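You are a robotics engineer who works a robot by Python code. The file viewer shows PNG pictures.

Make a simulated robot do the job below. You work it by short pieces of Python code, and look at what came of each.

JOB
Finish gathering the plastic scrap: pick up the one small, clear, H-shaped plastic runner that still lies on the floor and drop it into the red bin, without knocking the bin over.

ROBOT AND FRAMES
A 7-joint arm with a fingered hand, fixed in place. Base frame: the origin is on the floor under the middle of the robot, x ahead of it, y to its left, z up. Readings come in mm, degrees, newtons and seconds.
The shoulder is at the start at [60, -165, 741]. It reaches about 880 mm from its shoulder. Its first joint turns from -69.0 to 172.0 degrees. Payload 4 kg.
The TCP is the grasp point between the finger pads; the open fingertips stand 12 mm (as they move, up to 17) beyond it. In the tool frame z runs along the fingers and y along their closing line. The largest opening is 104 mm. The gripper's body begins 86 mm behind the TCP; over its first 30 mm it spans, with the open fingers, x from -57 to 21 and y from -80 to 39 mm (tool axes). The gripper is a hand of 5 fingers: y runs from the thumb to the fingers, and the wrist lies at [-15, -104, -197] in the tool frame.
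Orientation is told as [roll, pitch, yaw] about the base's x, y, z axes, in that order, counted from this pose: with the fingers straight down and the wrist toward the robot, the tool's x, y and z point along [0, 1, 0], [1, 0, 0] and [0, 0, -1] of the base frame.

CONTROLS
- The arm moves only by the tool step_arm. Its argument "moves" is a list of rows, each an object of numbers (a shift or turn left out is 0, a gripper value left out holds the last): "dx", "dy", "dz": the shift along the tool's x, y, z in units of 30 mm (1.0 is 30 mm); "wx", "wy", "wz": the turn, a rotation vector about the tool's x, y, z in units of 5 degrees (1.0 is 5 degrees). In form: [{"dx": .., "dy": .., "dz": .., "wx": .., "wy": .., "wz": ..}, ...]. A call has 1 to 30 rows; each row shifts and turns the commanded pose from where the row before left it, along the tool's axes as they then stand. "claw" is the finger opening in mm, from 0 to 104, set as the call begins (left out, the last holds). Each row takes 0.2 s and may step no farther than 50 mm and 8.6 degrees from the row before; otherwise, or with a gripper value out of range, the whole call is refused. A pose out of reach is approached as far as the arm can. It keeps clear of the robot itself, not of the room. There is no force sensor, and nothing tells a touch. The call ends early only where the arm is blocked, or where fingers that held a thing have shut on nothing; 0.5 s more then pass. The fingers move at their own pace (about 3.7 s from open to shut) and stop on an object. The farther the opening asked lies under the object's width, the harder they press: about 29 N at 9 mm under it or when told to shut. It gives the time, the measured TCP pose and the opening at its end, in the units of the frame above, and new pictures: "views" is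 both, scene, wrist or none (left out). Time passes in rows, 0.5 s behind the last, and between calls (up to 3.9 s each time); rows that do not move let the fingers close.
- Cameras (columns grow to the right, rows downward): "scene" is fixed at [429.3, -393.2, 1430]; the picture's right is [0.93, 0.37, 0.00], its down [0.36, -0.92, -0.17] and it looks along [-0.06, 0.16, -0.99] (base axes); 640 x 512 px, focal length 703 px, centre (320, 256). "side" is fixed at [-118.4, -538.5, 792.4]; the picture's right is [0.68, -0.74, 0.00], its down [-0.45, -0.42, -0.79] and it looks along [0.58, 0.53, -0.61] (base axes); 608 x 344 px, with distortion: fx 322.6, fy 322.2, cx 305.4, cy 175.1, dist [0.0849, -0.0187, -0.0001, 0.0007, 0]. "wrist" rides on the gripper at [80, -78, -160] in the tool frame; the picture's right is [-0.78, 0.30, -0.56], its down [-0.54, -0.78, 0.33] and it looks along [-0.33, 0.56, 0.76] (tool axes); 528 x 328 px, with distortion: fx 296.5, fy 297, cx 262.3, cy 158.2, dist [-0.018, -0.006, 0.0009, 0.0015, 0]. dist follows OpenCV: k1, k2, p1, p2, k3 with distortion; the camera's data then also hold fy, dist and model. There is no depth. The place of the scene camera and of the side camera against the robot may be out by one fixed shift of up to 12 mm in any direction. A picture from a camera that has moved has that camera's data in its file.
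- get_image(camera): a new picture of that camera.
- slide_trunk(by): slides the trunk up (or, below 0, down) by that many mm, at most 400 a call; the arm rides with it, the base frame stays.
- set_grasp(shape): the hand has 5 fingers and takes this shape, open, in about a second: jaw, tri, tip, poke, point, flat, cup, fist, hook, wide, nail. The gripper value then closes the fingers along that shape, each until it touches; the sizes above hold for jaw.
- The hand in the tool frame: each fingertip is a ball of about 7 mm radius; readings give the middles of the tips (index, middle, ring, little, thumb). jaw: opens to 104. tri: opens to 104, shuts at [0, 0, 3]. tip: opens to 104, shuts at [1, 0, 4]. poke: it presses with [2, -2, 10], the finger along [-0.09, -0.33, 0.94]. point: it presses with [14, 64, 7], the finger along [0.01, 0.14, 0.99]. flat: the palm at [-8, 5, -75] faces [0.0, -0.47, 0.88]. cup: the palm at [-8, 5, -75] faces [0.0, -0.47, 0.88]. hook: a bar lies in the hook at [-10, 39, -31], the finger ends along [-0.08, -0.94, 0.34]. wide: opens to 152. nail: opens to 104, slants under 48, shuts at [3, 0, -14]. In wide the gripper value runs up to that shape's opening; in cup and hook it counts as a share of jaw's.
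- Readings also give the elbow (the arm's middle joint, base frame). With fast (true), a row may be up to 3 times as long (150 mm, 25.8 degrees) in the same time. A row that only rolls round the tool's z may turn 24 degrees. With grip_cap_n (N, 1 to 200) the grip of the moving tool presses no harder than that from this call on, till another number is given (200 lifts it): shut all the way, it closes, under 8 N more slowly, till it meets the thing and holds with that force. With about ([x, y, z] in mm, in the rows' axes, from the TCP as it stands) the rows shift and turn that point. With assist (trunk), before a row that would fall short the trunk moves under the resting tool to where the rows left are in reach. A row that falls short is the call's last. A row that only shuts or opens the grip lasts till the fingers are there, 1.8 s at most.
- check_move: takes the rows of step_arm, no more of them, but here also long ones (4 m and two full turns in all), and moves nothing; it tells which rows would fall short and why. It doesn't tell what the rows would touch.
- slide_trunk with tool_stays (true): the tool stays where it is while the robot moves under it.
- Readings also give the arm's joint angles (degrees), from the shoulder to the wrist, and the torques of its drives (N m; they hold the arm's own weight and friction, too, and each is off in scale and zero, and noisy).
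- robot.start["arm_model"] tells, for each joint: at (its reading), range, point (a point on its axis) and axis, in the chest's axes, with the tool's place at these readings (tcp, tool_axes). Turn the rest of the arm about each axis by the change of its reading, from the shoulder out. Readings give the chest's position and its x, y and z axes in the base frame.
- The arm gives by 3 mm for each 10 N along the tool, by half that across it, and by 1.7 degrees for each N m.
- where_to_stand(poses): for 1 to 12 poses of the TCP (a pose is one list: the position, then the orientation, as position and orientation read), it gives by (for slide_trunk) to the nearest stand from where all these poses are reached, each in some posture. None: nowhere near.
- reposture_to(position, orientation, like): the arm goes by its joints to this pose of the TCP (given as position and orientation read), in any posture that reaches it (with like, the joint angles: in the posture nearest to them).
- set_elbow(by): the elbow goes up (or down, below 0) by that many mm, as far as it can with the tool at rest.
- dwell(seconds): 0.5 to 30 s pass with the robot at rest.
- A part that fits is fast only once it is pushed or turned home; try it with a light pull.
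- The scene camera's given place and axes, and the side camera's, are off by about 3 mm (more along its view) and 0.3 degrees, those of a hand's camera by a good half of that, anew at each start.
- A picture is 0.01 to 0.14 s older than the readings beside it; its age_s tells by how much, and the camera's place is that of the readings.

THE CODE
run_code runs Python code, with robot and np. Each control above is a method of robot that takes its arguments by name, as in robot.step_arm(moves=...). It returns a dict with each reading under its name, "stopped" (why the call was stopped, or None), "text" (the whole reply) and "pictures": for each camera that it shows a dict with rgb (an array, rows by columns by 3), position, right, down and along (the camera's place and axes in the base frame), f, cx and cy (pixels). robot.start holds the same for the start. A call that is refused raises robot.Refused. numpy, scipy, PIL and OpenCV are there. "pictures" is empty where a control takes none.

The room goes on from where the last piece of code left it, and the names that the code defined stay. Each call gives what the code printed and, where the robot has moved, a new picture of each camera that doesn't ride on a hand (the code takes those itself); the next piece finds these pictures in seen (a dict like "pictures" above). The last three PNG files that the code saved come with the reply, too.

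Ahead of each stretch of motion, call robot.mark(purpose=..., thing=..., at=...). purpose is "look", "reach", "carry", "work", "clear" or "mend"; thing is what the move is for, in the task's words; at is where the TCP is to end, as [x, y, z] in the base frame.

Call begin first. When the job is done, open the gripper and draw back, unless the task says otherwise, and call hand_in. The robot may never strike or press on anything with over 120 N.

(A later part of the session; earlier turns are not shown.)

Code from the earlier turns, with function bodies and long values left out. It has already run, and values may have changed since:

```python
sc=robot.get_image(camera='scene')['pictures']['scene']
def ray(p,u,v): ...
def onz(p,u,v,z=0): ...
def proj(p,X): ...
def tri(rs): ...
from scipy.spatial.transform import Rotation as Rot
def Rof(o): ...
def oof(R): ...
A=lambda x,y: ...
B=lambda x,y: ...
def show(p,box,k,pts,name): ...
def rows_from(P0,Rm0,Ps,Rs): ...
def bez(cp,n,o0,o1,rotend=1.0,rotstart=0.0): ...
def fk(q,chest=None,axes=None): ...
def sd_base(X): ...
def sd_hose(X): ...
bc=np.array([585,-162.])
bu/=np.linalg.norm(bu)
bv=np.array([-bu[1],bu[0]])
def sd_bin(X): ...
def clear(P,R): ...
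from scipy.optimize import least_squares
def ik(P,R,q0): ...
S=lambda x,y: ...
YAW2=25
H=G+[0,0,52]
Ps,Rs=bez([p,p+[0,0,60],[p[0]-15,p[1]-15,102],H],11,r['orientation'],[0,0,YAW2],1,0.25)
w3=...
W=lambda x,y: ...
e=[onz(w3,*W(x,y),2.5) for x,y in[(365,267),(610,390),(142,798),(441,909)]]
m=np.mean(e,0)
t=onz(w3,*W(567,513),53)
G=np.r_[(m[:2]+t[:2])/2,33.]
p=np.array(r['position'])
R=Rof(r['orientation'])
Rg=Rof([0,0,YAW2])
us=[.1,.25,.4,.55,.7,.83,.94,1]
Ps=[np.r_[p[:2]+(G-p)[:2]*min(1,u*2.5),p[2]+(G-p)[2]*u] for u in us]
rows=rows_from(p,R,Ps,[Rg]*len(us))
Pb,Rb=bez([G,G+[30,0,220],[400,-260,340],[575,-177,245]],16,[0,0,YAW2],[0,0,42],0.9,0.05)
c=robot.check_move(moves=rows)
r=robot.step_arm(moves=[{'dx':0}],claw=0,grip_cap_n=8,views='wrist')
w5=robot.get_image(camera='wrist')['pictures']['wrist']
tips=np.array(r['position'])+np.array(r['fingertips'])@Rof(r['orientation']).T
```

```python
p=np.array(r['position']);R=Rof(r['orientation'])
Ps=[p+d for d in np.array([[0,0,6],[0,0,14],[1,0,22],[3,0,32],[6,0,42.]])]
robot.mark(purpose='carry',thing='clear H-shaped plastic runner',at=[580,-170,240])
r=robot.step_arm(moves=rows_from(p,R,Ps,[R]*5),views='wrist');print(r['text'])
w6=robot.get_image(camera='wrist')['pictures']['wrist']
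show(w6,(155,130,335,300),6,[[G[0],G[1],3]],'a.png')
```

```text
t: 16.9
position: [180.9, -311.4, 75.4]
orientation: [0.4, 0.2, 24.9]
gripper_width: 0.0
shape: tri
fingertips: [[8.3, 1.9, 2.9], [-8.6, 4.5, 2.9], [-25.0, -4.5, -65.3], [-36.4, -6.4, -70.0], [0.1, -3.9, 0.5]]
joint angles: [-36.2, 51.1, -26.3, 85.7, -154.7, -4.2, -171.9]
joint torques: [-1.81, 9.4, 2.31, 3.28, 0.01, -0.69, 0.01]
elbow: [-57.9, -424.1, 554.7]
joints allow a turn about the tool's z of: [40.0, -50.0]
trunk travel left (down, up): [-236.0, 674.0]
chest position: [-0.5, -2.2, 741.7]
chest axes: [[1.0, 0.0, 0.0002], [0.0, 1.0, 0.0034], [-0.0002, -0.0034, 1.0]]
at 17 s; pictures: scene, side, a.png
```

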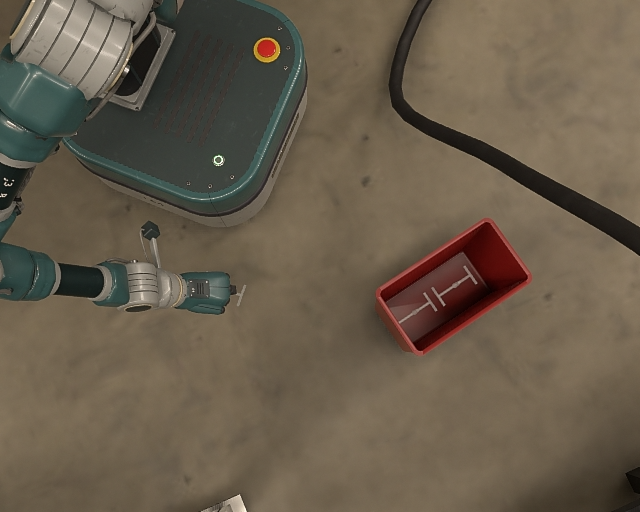

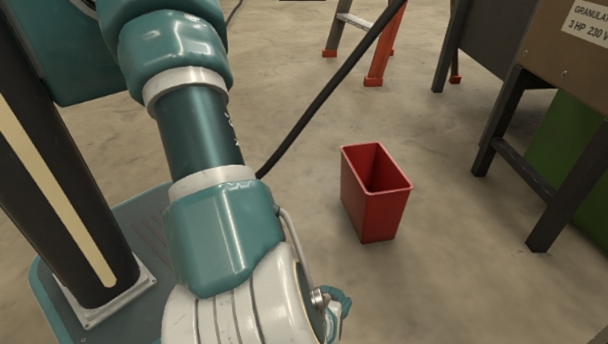

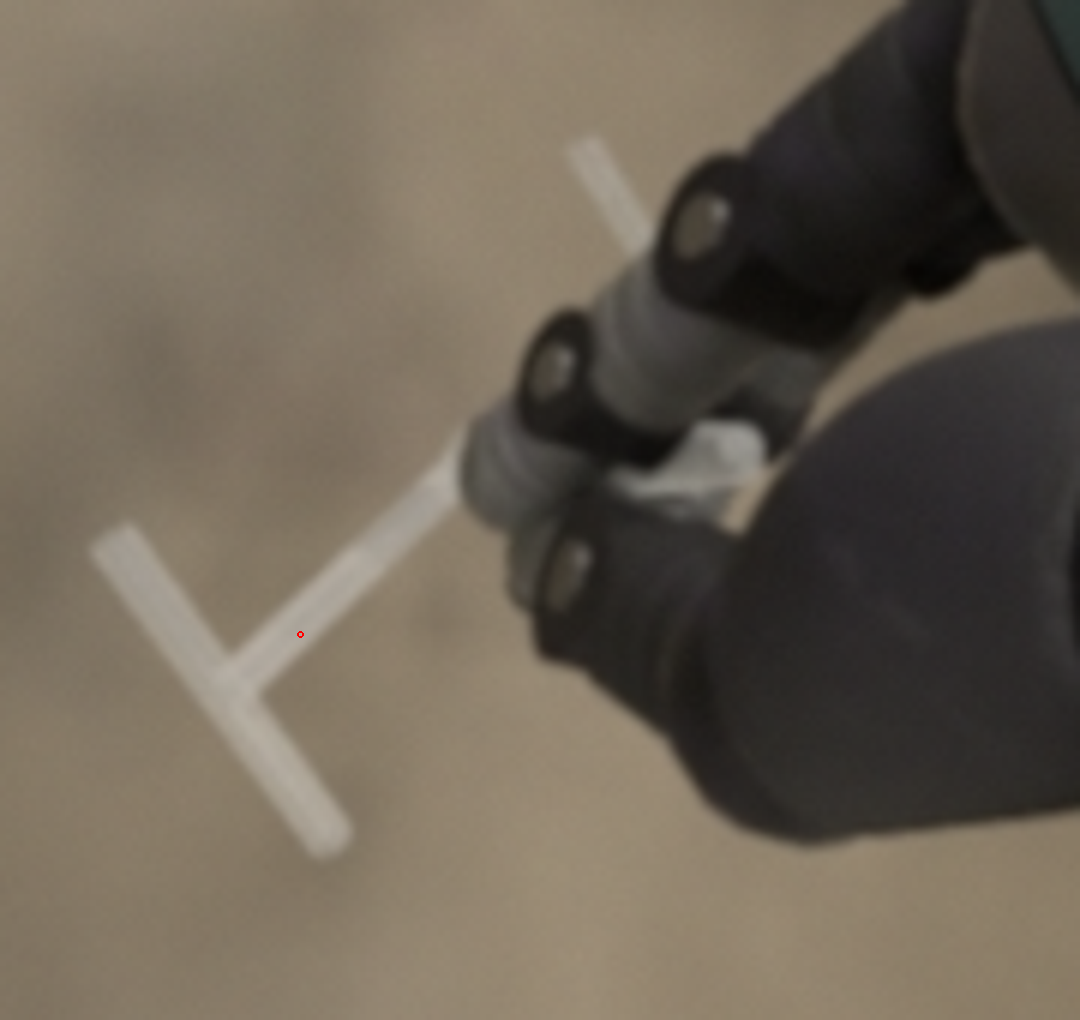

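```python
W=lambda x,y:(155+(x+8)/6-.5,130+(y-4)/6-.5)
M=np.array([[-40,22,0],[-40,-22,0],[-40,0,0],[40,22,0],[0,0,50.5]])
def fit(w,uv,x0,M=M):
    f=lambda x:(proj(w,x[:3]+Rot.from_euler('xyz',x[3:],degrees=True).apply(M))-np.array(uv)).ravel()
    z=least_squares(f,x0);return z.x,np.abs(z.fun).max()
x5,e=fit(w5,[W(*u) for u in[(172,785),(515,957),(352,868),(440,193),(722,437)]],[175,-313,3,0,0,25]);print(x5,e)
x6,e=fit(w6,[W(*u) for u in[(110,535),(337,850),(230,692),(580,142),(738,450)]],[181,-311,45,0,0,5]);print(x6,e)
Rt=Rof(r['orientation']);pt=np.array(r['position'])
for h in(0,25,30,50): print(h,Rt.T@(x6[:3]+Rot.from_euler('xyz',x6[3:],degrees=True).apply([0,0,h])-pt))
A=lambda x,y:(360+x/5-.5,200+y/5-.5)
for u in[(272,562),(478,427),(322,463),(382,555),(362,437),(423,530),(523,330),(583,420),(512,260),(650,455)]:
    X=onz(sc,*A(*u),22);print(u,X,round((X[:2]-bc)@bu),round((X[:2]-bc)@bv))
```

```text
[ 175.5 -313.     5.1   -0.6    2.2   24.4] 0.737536671634416
[ 187.6 -304.1   47.6    9.9   -3.7    2.4] 0.7917366033082089
0 [ 3.6  9.3 27.8]
25 [0.4 6.1 3.2]
30 [-0.2  5.5 -1.7]
50 [ -2.8   2.9 -21.4]
(272, 562) [ 555.7 -201.4   22. ] -49 2
(478, 427) [ 614.  -119.6   22. ] 51 0
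(322, 463) [ 560.5 -156.5   22. ] -9 23
(382, 555) [ 595.7 -182.5   22. ] -11 -20
(362, 437) [ 571.9 -140.7   22. ] 10 23
(423, 530) [ 607.6 -167.    22. ] 9 -21
(523, 330) [617.5 -75.6  22. ] 90 23
(583, 420) [ 652.4 -101.3   22. ] 88 -21
(512, 260) [603.7 -50.   22. ] 103 49
(650, 455) [ 682.2 -104.8   22. ] 103 -47
at 17 s; pictures: none, as the robot has not moved
```

```python
Rrel=Rt.T@Rot.from_euler('xyz',x6[3:],degrees=True).as_matrix();trel=Rt.T@(x6[:3]-pt)
rp=trel+np.array([[a,b,-2.5] for a in(-42,42) for b in(-22,22)])@Rrel.T
p=np.array(r['position']);R=Rof(r['orientation'])
for oe in([-8,-5,58],[-5,-3,52],[0,0,45]):
    E=np.r_[np.array([585.5,-164])-(Rof(oe)@trel)[:2],220]
    Ps,Rs=bez([p,p+[50,0,190],[430,-280,340],[E[0]-8,E[1]-8,355],E],24,r['orientation'],oe,0.8,0.0)
    rows=rows_from(p,R,Ps,Rs)
    c=robot.check_move(moves=rows_from(p,R,list(Ps)+[E+[-10,-10,70],E+[-120,-90,110]],Rs+[Rs[-1],Rof([oe[0],oe[1],oe[2]-10])]));print(oe,E,c['text'].split('\n')[0])
    if 'every row' in c['text']: break
print(Rot.from_matrix(Rs[-1]@Rrel).as_euler('xyz',degrees=True))
for q,S in zip(Ps,Rs): print(q,clear(q,S),round(sd_bin(q+rp@S.T).min()))
X=E+rp@Rs[-1].T;print((X[:,:2]-bc)@bu,(X[:,:2]-bc)@bv)
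```

```text
[-8, -5, 58] [ 579.  -173.8  220. ] every row is in reach
[  4.1 -11.7  35.9]
[ 182.7 -311.4   82.1] [43, 389, 217] 238
[ 186.9 -311.3   95.3] [45, 386, 212] 235
[ 194.3 -310.8  114.7] [51, 380, 204] 228
[ 206.3 -309.7  139.7] [64, 372, 191] 216
[ 220.5 -307.9  163.4] [79, 363, 176] 203
[ 236.8 -305.4  185.6] [94, 352, 159] 187
[ 255.  -302.1  206.3] [109, 338, 140] 169
[ 274.7 -298.1  225.4] [125, 324, 120] 150
[ 295.8 -293.2  242.7] [140, 308, 101] 129
[ 318.  -287.6  258.3] [155, 291, 85] 108
[ 341.1 -281.1  272.2] [166, 273, 75] 90
[ 365.  -273.8  284.2] [178, 254, 71] 73
[ 389.4 -265.7  294.4] [193, 234, 74] 63
[ 414.3 -256.7  302.5] [208, 213, 82] 60
[ 439.6 -246.9  308.4] [220, 191, 83] 64
[ 464.9 -236.2  311.7] [231, 169, 84] 67
[ 490.2 -224.8  311.8] [240, 146, 84] 56
[ 514.7 -212.6  307.7] [248, 125, 74] 48
[ 537.6 -200.3  298.3] [252, 105, 59] 39
[ 557.  -188.9  282.3] [253, 91, 42] 23
[ 570.6 -180.1  260. ] [248, 89, 20] 0
[ 576.4 -175.9  240.5] [241, 93, 0] -19
[ 578.5 -174.3  226.9] [236, 99, -13] -33
[ 579.  -173.8  220. ] [234, 102, -20] -40
[-46.6 -32.7  31.1  44.9] [ -8.8  32.8 -35.9   5.7]
at 17 s; pictures: scene, side
```

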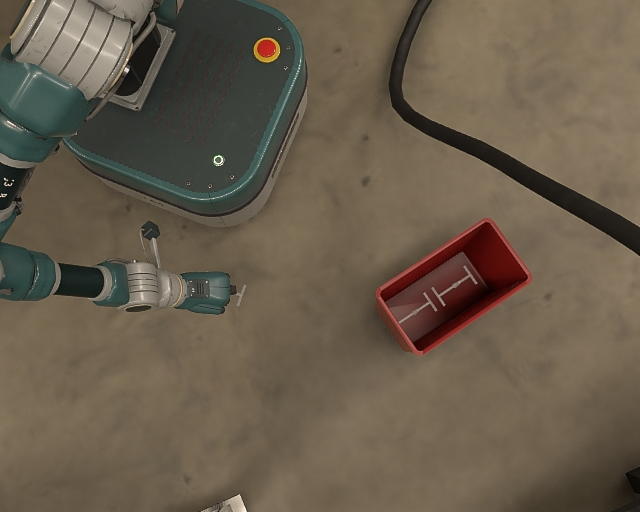

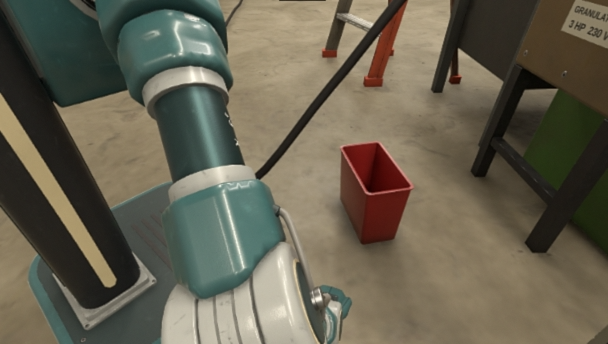

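```python
oe=[-8,0,54]
E=np.r_[np.array([585.5,-164])-(Rof(oe)@trel)[:2],222]
Ps,Rs=bez([p,p+[50,0,190],[430,-280,330],[E[0]-8,E[1]-8,350],E],24,r['orientation'],oe,0.8,0.0)
rows=rows_from(p,R,Ps,Rs)
c=robot.check_move(moves=rows);print(E,c['text'])
if 'every row is in reach' in c['text']:
    robot.mark(purpose='carry',thing='clear H-shaped plastic runner',at=E.tolist())
    r=robot.step_arm(moves=rows,views='wrist');print(r['text'])
    w7=robot.get_image(camera='wrist')['pictures']['wrist']
    show(w7,(0,0,528,328),2,[],'a.png')
```

```text
[ 579.8 -171.3  222. ] every row is in reach
fingertips at the last pose, as now bent (base frame): [[574.0, -167.0, 216.0], [589.0, -175.0, 220.0], [590.0, -185.0, 289.0], [597.0, -193.0, 296.0], [577.0, -176.0, 221.0]]
t: 22.6
position: [580.7, -174.3, 222.2]
orientation: [-8.3, -0.2, 53.9]
gripper_width: 0.0
shape: tri
fingertips: [[8.7, 0.6, 3.9], [-9.9, 2.5, 3.7], [-25.0, -4.5, -65.3], [-36.4, -6.4, -70.0], [-0.3, -2.3, 2.7]]
joint angles: [81.5, 33.5, -141.6, 72.6, -130.5, -5.6, -146.0]
joint torques: [16.35, 1.77, 4.88, -0.74, 0.01, -0.41, -0.03]
elbow: [343.3, -343.1, 684.2]
joints allow a turn about the tool's z of: [40.0, 0.0]
trunk travel left (down, up): [-236.0, 674.0]
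chest position: [2.8, -2.1, 741.3]
chest axes: [[1.0, 0.0, -0.0029], [0.0, 1.0, 0.0026], [0.0029, -0.0026, 1.0]]
at 23 s; pictures: scene, side, a.png
```

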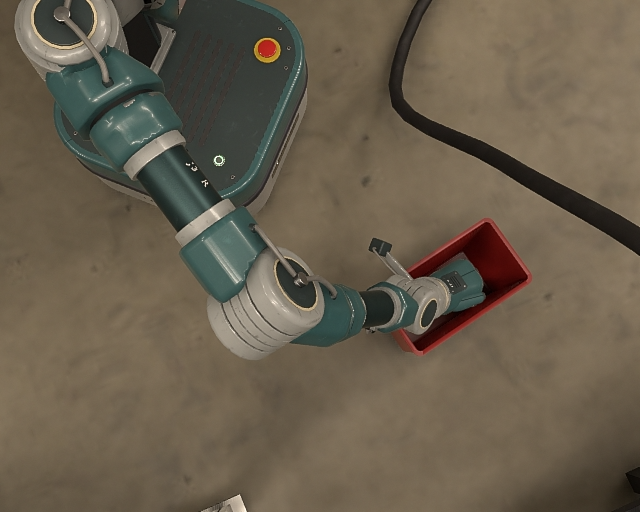

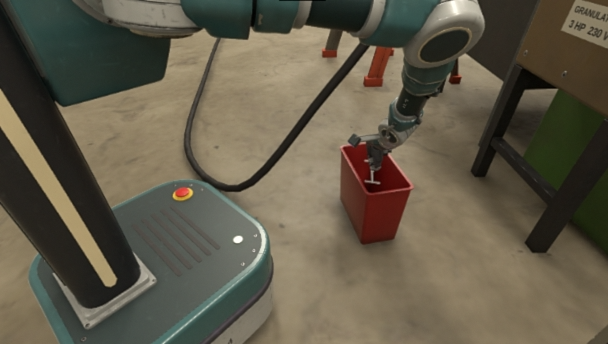

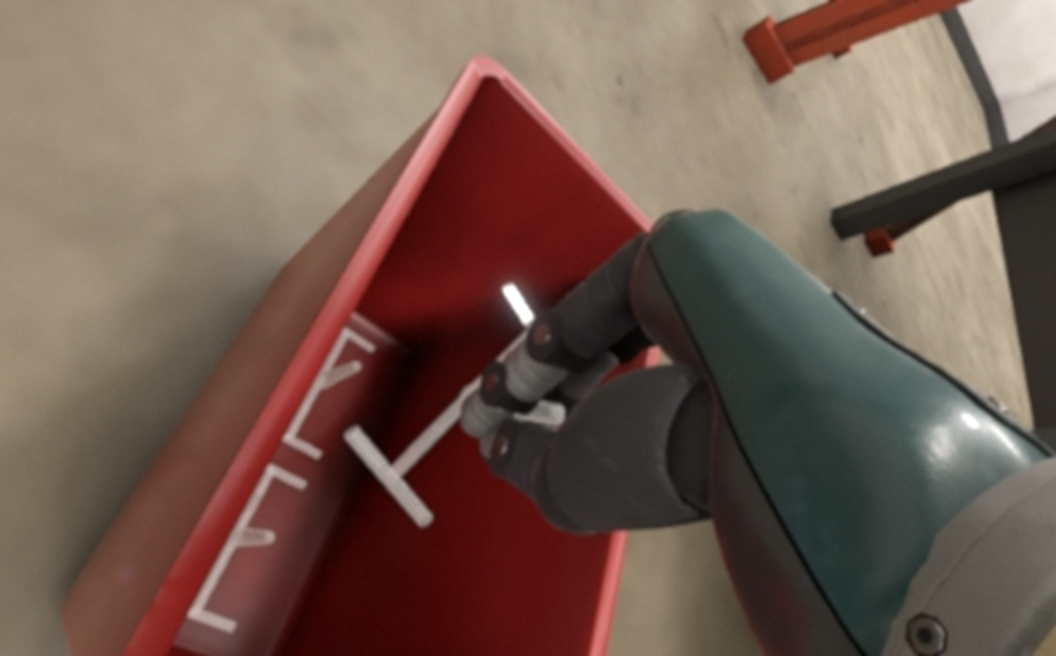

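```python
robot.mark(purpose='clear',thing='clear H-shaped plastic runner',at=list(r['position']))
r=robot.step_arm(moves=[{'dx':0}],claw=40,views='wrist');print(r['text'])
w8=robot.get_image(camera='wrist')['pictures']['wrist']
show(w8,(0,0,528,328),2,[],'a.png')
```

```text
t: 24.2
position: [580.5, -174.4, 222.3]
orientation: [-8.3, -0.2, 53.9]
gripper_width: 43.8
shape: tri
fingertips: [[7.8, 29.2, 2.9], [-8.5, 28.8, 4.6], [-25.4, -6.7, -56.4], [-35.9, -7.9, -61.9], [0.6, -29.3, 2.9]]
joint angles: [81.4, 33.5, -141.5, 72.6, -130.5, -5.5, -146.1]
joint torques: [16.9, 1.32, 3.88, -0.92, 0.06, -0.55, 0.06]
elbow: [343.3, -343.1, 684.2]
joints allow a turn about the tool's z of: [40.0, 0.0]
trunk travel left (down, up): [-236.0, 674.0]
chest position: [2.8, -2.0, 741.3]
chest axes: [[1.0, 0.0, -0.0029], [0.0, 1.0, 0.0026], [0.0029, -0.0026, 1.0]]
at 25 s; pictures: scene, side, a.png
```

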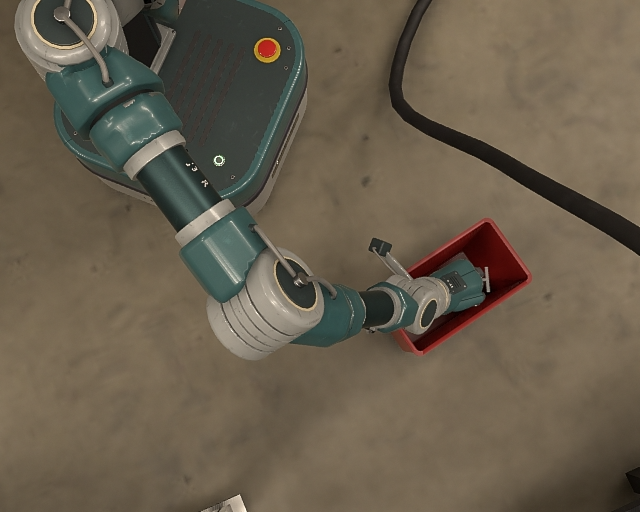

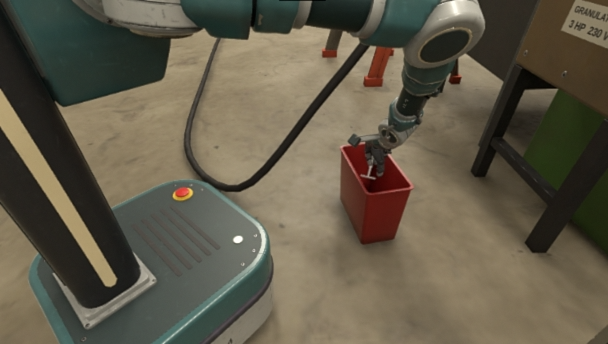

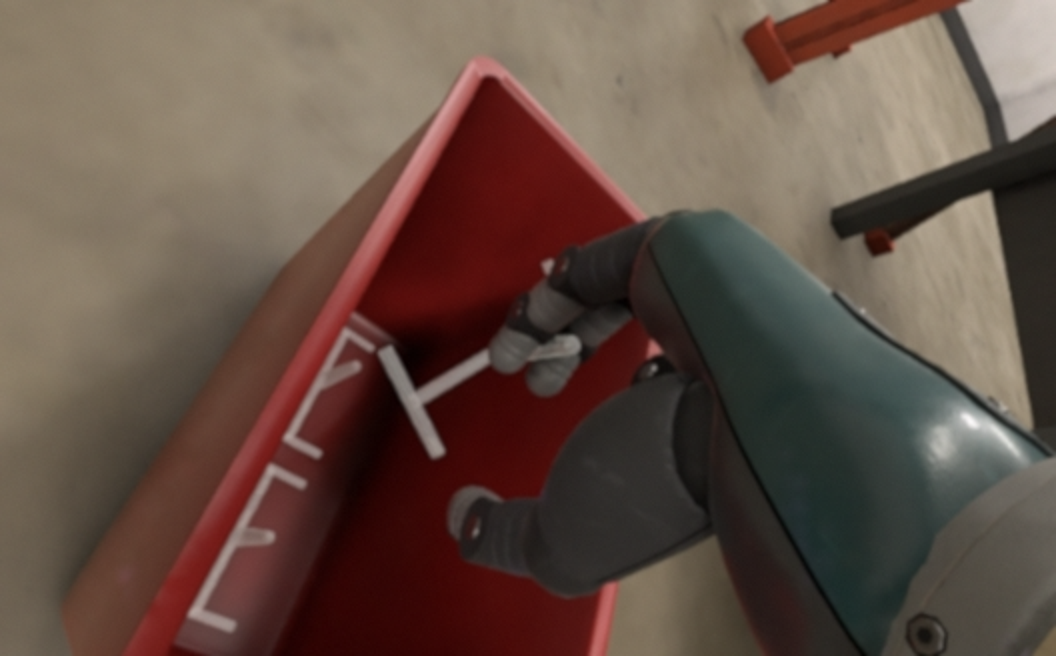

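```python
W=lambda x,y:(x/2-.5+1.3,y/2-.5-.7)
x8,e=fit(w8,[W(*u) for u in[(384,348),(437,456),(412,402),(546,261),(570,346)]],[605,-140,195,0,0,20]);print(x8,e)
X=x8[:3]+Rot.from_euler('xyz',x8[3:],degrees=True).apply([[a,b,0] for a in(-42,42) for b in(-22,22)]+[[0,0,0]])
b0=np.array([585.5,-164]);print((X[:,:2]-b0)@bu,(X[:,:2]-b0)@bv,X[:,2])
show(w8,(180,110,340,250),6,[],'a.png')
```

```text
[ 604.2 -141.   193.6    4.2  -14.8   24.1] 0.7540962911608915
[-16.2   5.8  53.4  75.3  29.6] [ -0.2  37.8 -42.2  -4.1  -2.2] [181.3 184.5 202.8 205.9 193.6]
at 25 s; pictures: a.png
```

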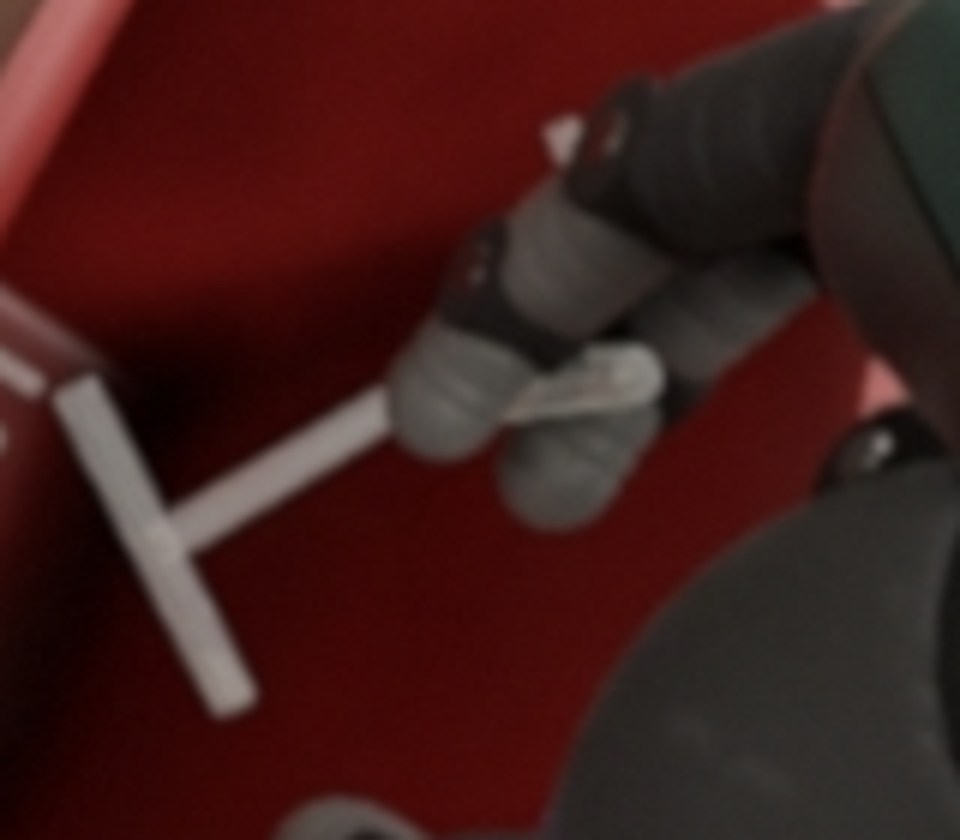

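```python
p=np.array(r['position']);R=Rof(r['orientation']);d=np.r_[-8*bu+2*bv,-20]
rows=rows_from(p,R,[p+d*u for u in(.3,.7,1)],[R]*3)
c=robot.check_move(moves=rows);print(c['text'])
robot.mark(purpose='mend',thing='clear H-shaped plastic runner',at=(p+d).tolist())
if 'every row is in reach' in c['text']:
    r=robot.step_arm(moves=rows);print(r['position'],r['stopped'])
r=robot.set_grasp(shape='tip');print(r['text'])
w9=robot.get_image(camera='wrist')['pictures']['wrist']
show(w9,(0,0,528,328),2,[],'a.png')
```

```text
every row is in reach
fingertips at the last pose, as now bent (base frame): [[582.0, -152.0, 196.0], [597.0, -162.0, 199.0], [583.0, -193.0, 261.0], [590.0, -200.0, 268.0], [557.0, -201.0, 199.0]]
[573.0, -180.0, 204.0] None
t: 26.8
position: [572.7, -180.0, 203.9]
orientation: [-8.3, -0.2, 53.9]
gripper_width: 98.4
shape: tip
fingertips: [[0.2, 58.7, 2.0], [-8.6, -3.6, -45.1], [-25.4, -6.7, -56.4], [-35.9, -7.9, -61.9], [0.4, -59.0, 2.0]]
joint angles: [77.7, 34.0, -139.1, 70.3, -131.1, -6.0, -147.7]
joint torques: [16.67, 2.11, 3.91, -0.88, 0.09, -0.58, 0.04]
elbow: [340.4, -342.3, 663.2]
trunk travel left (down, up): [-236.0, 674.0]
chest position: [2.7, -2.1, 741.3]
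chest axes: [[1.0, 0.0, -0.0029], [0.0, 1.0, 0.0026], [0.0029, -0.0026, 1.0]]
at 27 s; pictures: scene, side, a.png
```

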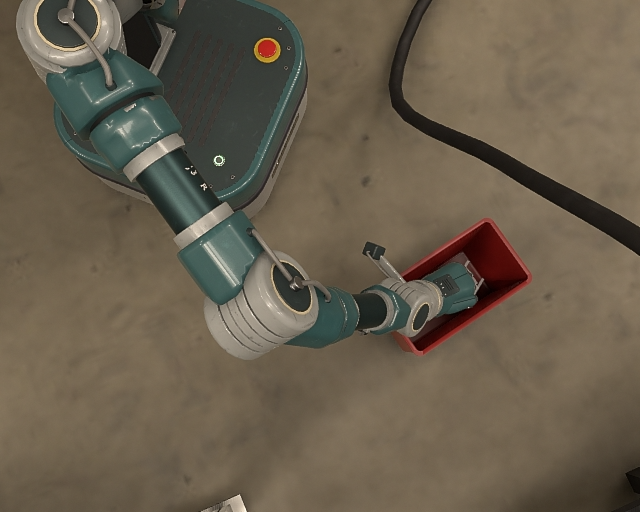

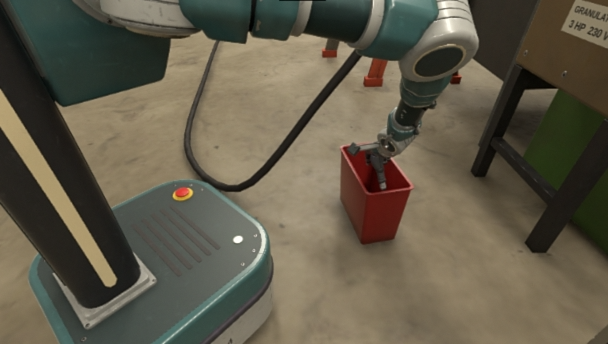

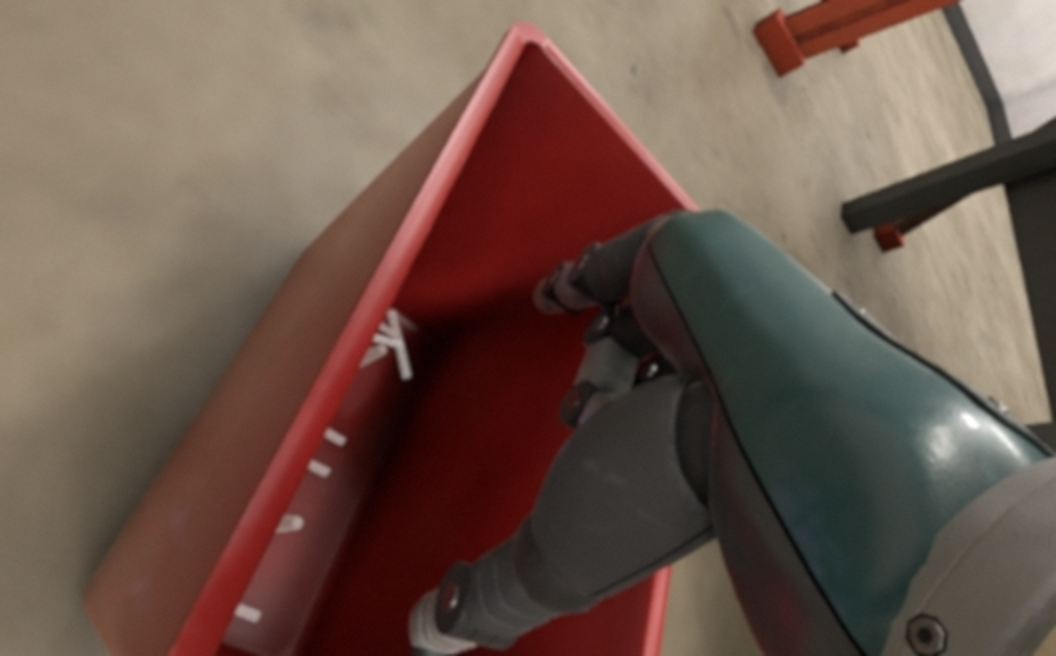

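```python
p=np.array(r['position']);R=Rof(r['orientation']);F=np.array([420,-290,335.])
Ps,Rs=bez([p,p+[5,5,110],[520,-220,340],F],13,r['orientation'],[-8,0,45],1,0.1)
rows=rows_from(p,R,Ps,Rs)
c=robot.check_move(moves=rows);print(c['text'])
for q,S in zip(Ps,Rs): print(q,clear(q,S))
if 'every row is in reach' in c['text']:
    robot.mark(purpose='clear',thing='red bin',at=F.tolist())
    r=robot.step_arm(moves=rows,views='both');print(r['text'])
    show(r['pictures']['scene'],(360,200,550,370),5,[],'a.png');show(r['pictures']['wrist'],(0,0,528,328),2,[],'b.png')
```

```text
every row is in reach
fingertips at the last pose, as now bent (base frame): [[462.0, -247.0, 331.0], [421.0, -292.0, 381.0], [428.0, -305.0, 392.0], [435.0, -312.0, 400.0], [380.0, -330.0, 332.0]]
[ 572.9 -179.8  210.7] [228, 108, -24]
[ 572.9 -179.7  224.2] [234, 101, -10]
[ 571.3 -180.7  244.4] [243, 91, 10]
[ 565.4 -185.   270.4] [254, 83, 36]
[ 554.1 -193.3  293.4] [261, 83, 59]
[ 537.7 -205.5  311.1] [264, 93, 77]
[ 518.  -219.9  322.8] [263, 112, 89]
[ 496.9 -235.2  330. ] [260, 134, 96]
[ 475.2 -250.9  333.8] [256, 159, 100]
[ 453.2 -266.6  335.4] [251, 184, 101]
[ 436.6 -278.3  335.5] [245, 203, 101]
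[ 425.5 -286.1  335.2] [241, 216, 101]
[ 420. -290.  335.] [240, 222, 101]
t: 30.3
position: [419.1, -288.5, 334.0]
orientation: [-7.9, 0.0, 45.2]
gripper_width: 98.0
shape: tip
fingertips: [[0.5, 58.5, 2.2], [-8.8, -3.3, -47.1], [-25.4, -6.7, -56.4], [-35.9, -7.9, -61.9], [0.4, -59.0, 2.0]]
joint angles: [103.9, 77.9, -147.2, 113.9, -126.5, 12.6, -169.9]
joint torques: [8.34, -2.64, 5.43, 1.7, -0.08, -0.71, 0.08]
elbow: [144.1, -495.0, 744.9]
joints allow a turn about the tool's z of: [0.0, 0.0]
trunk travel left (down, up): [-236.0, 674.0]
chest position: [1.6, -3.2, 740.6]
chest axes: [[1.0, 0.0001, -0.0015], [0.0, 1.0, 0.0037], [0.0015, -0.0037, 1.0]]
at 30 s; pictures: scene, side, a.png, b.png
```

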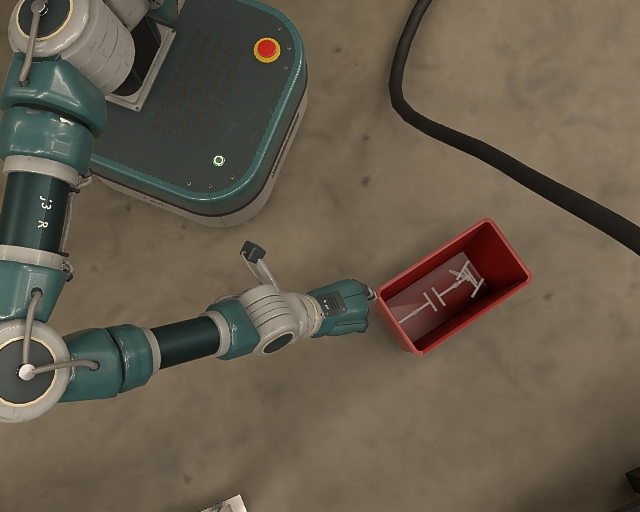

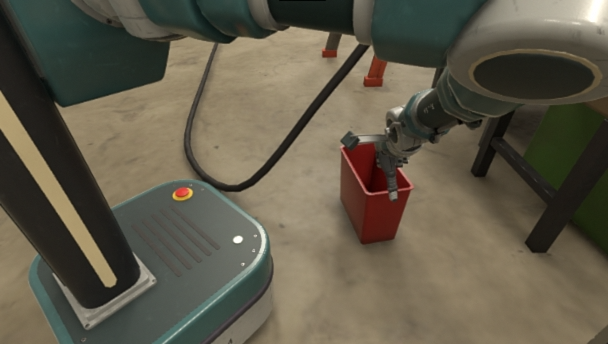

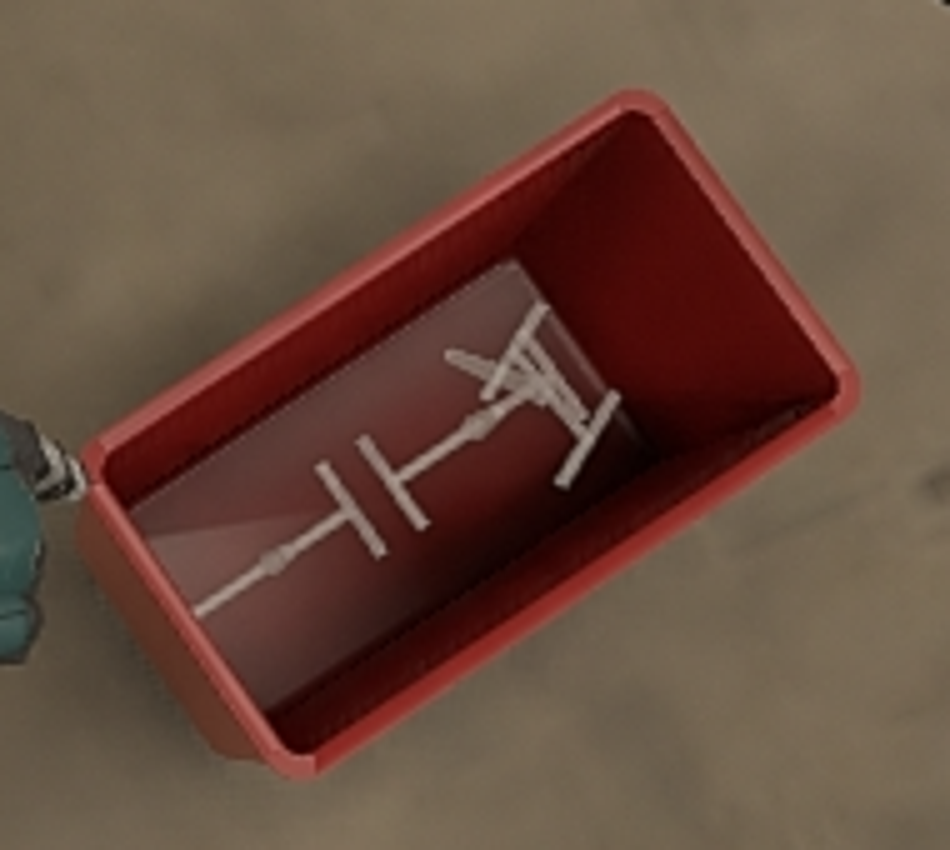

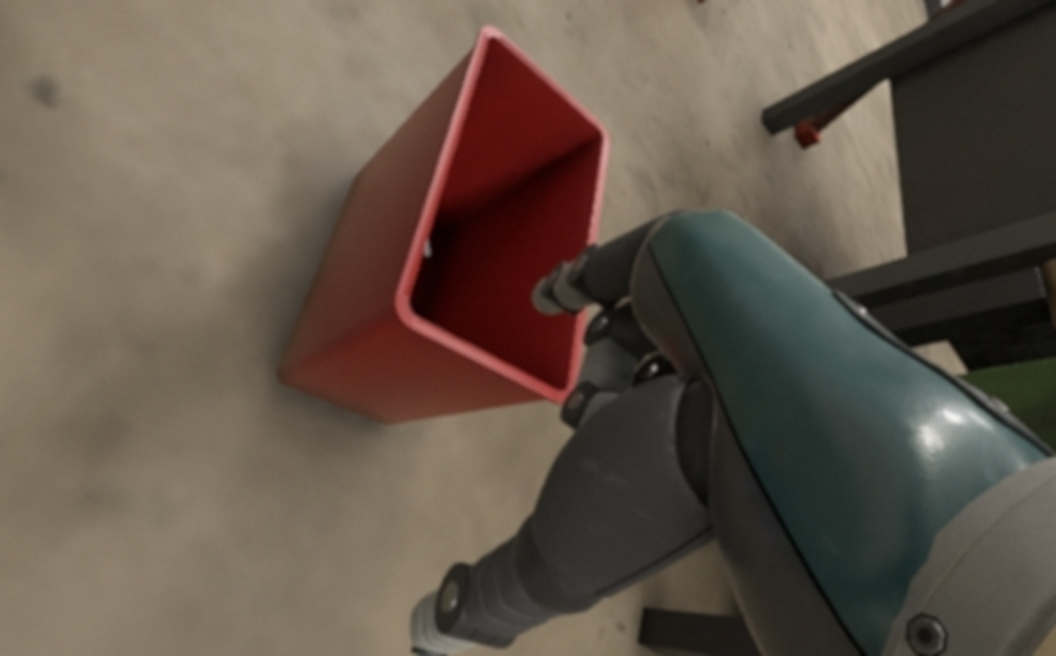

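Request:
hand_in()

```text
Handed in.
```

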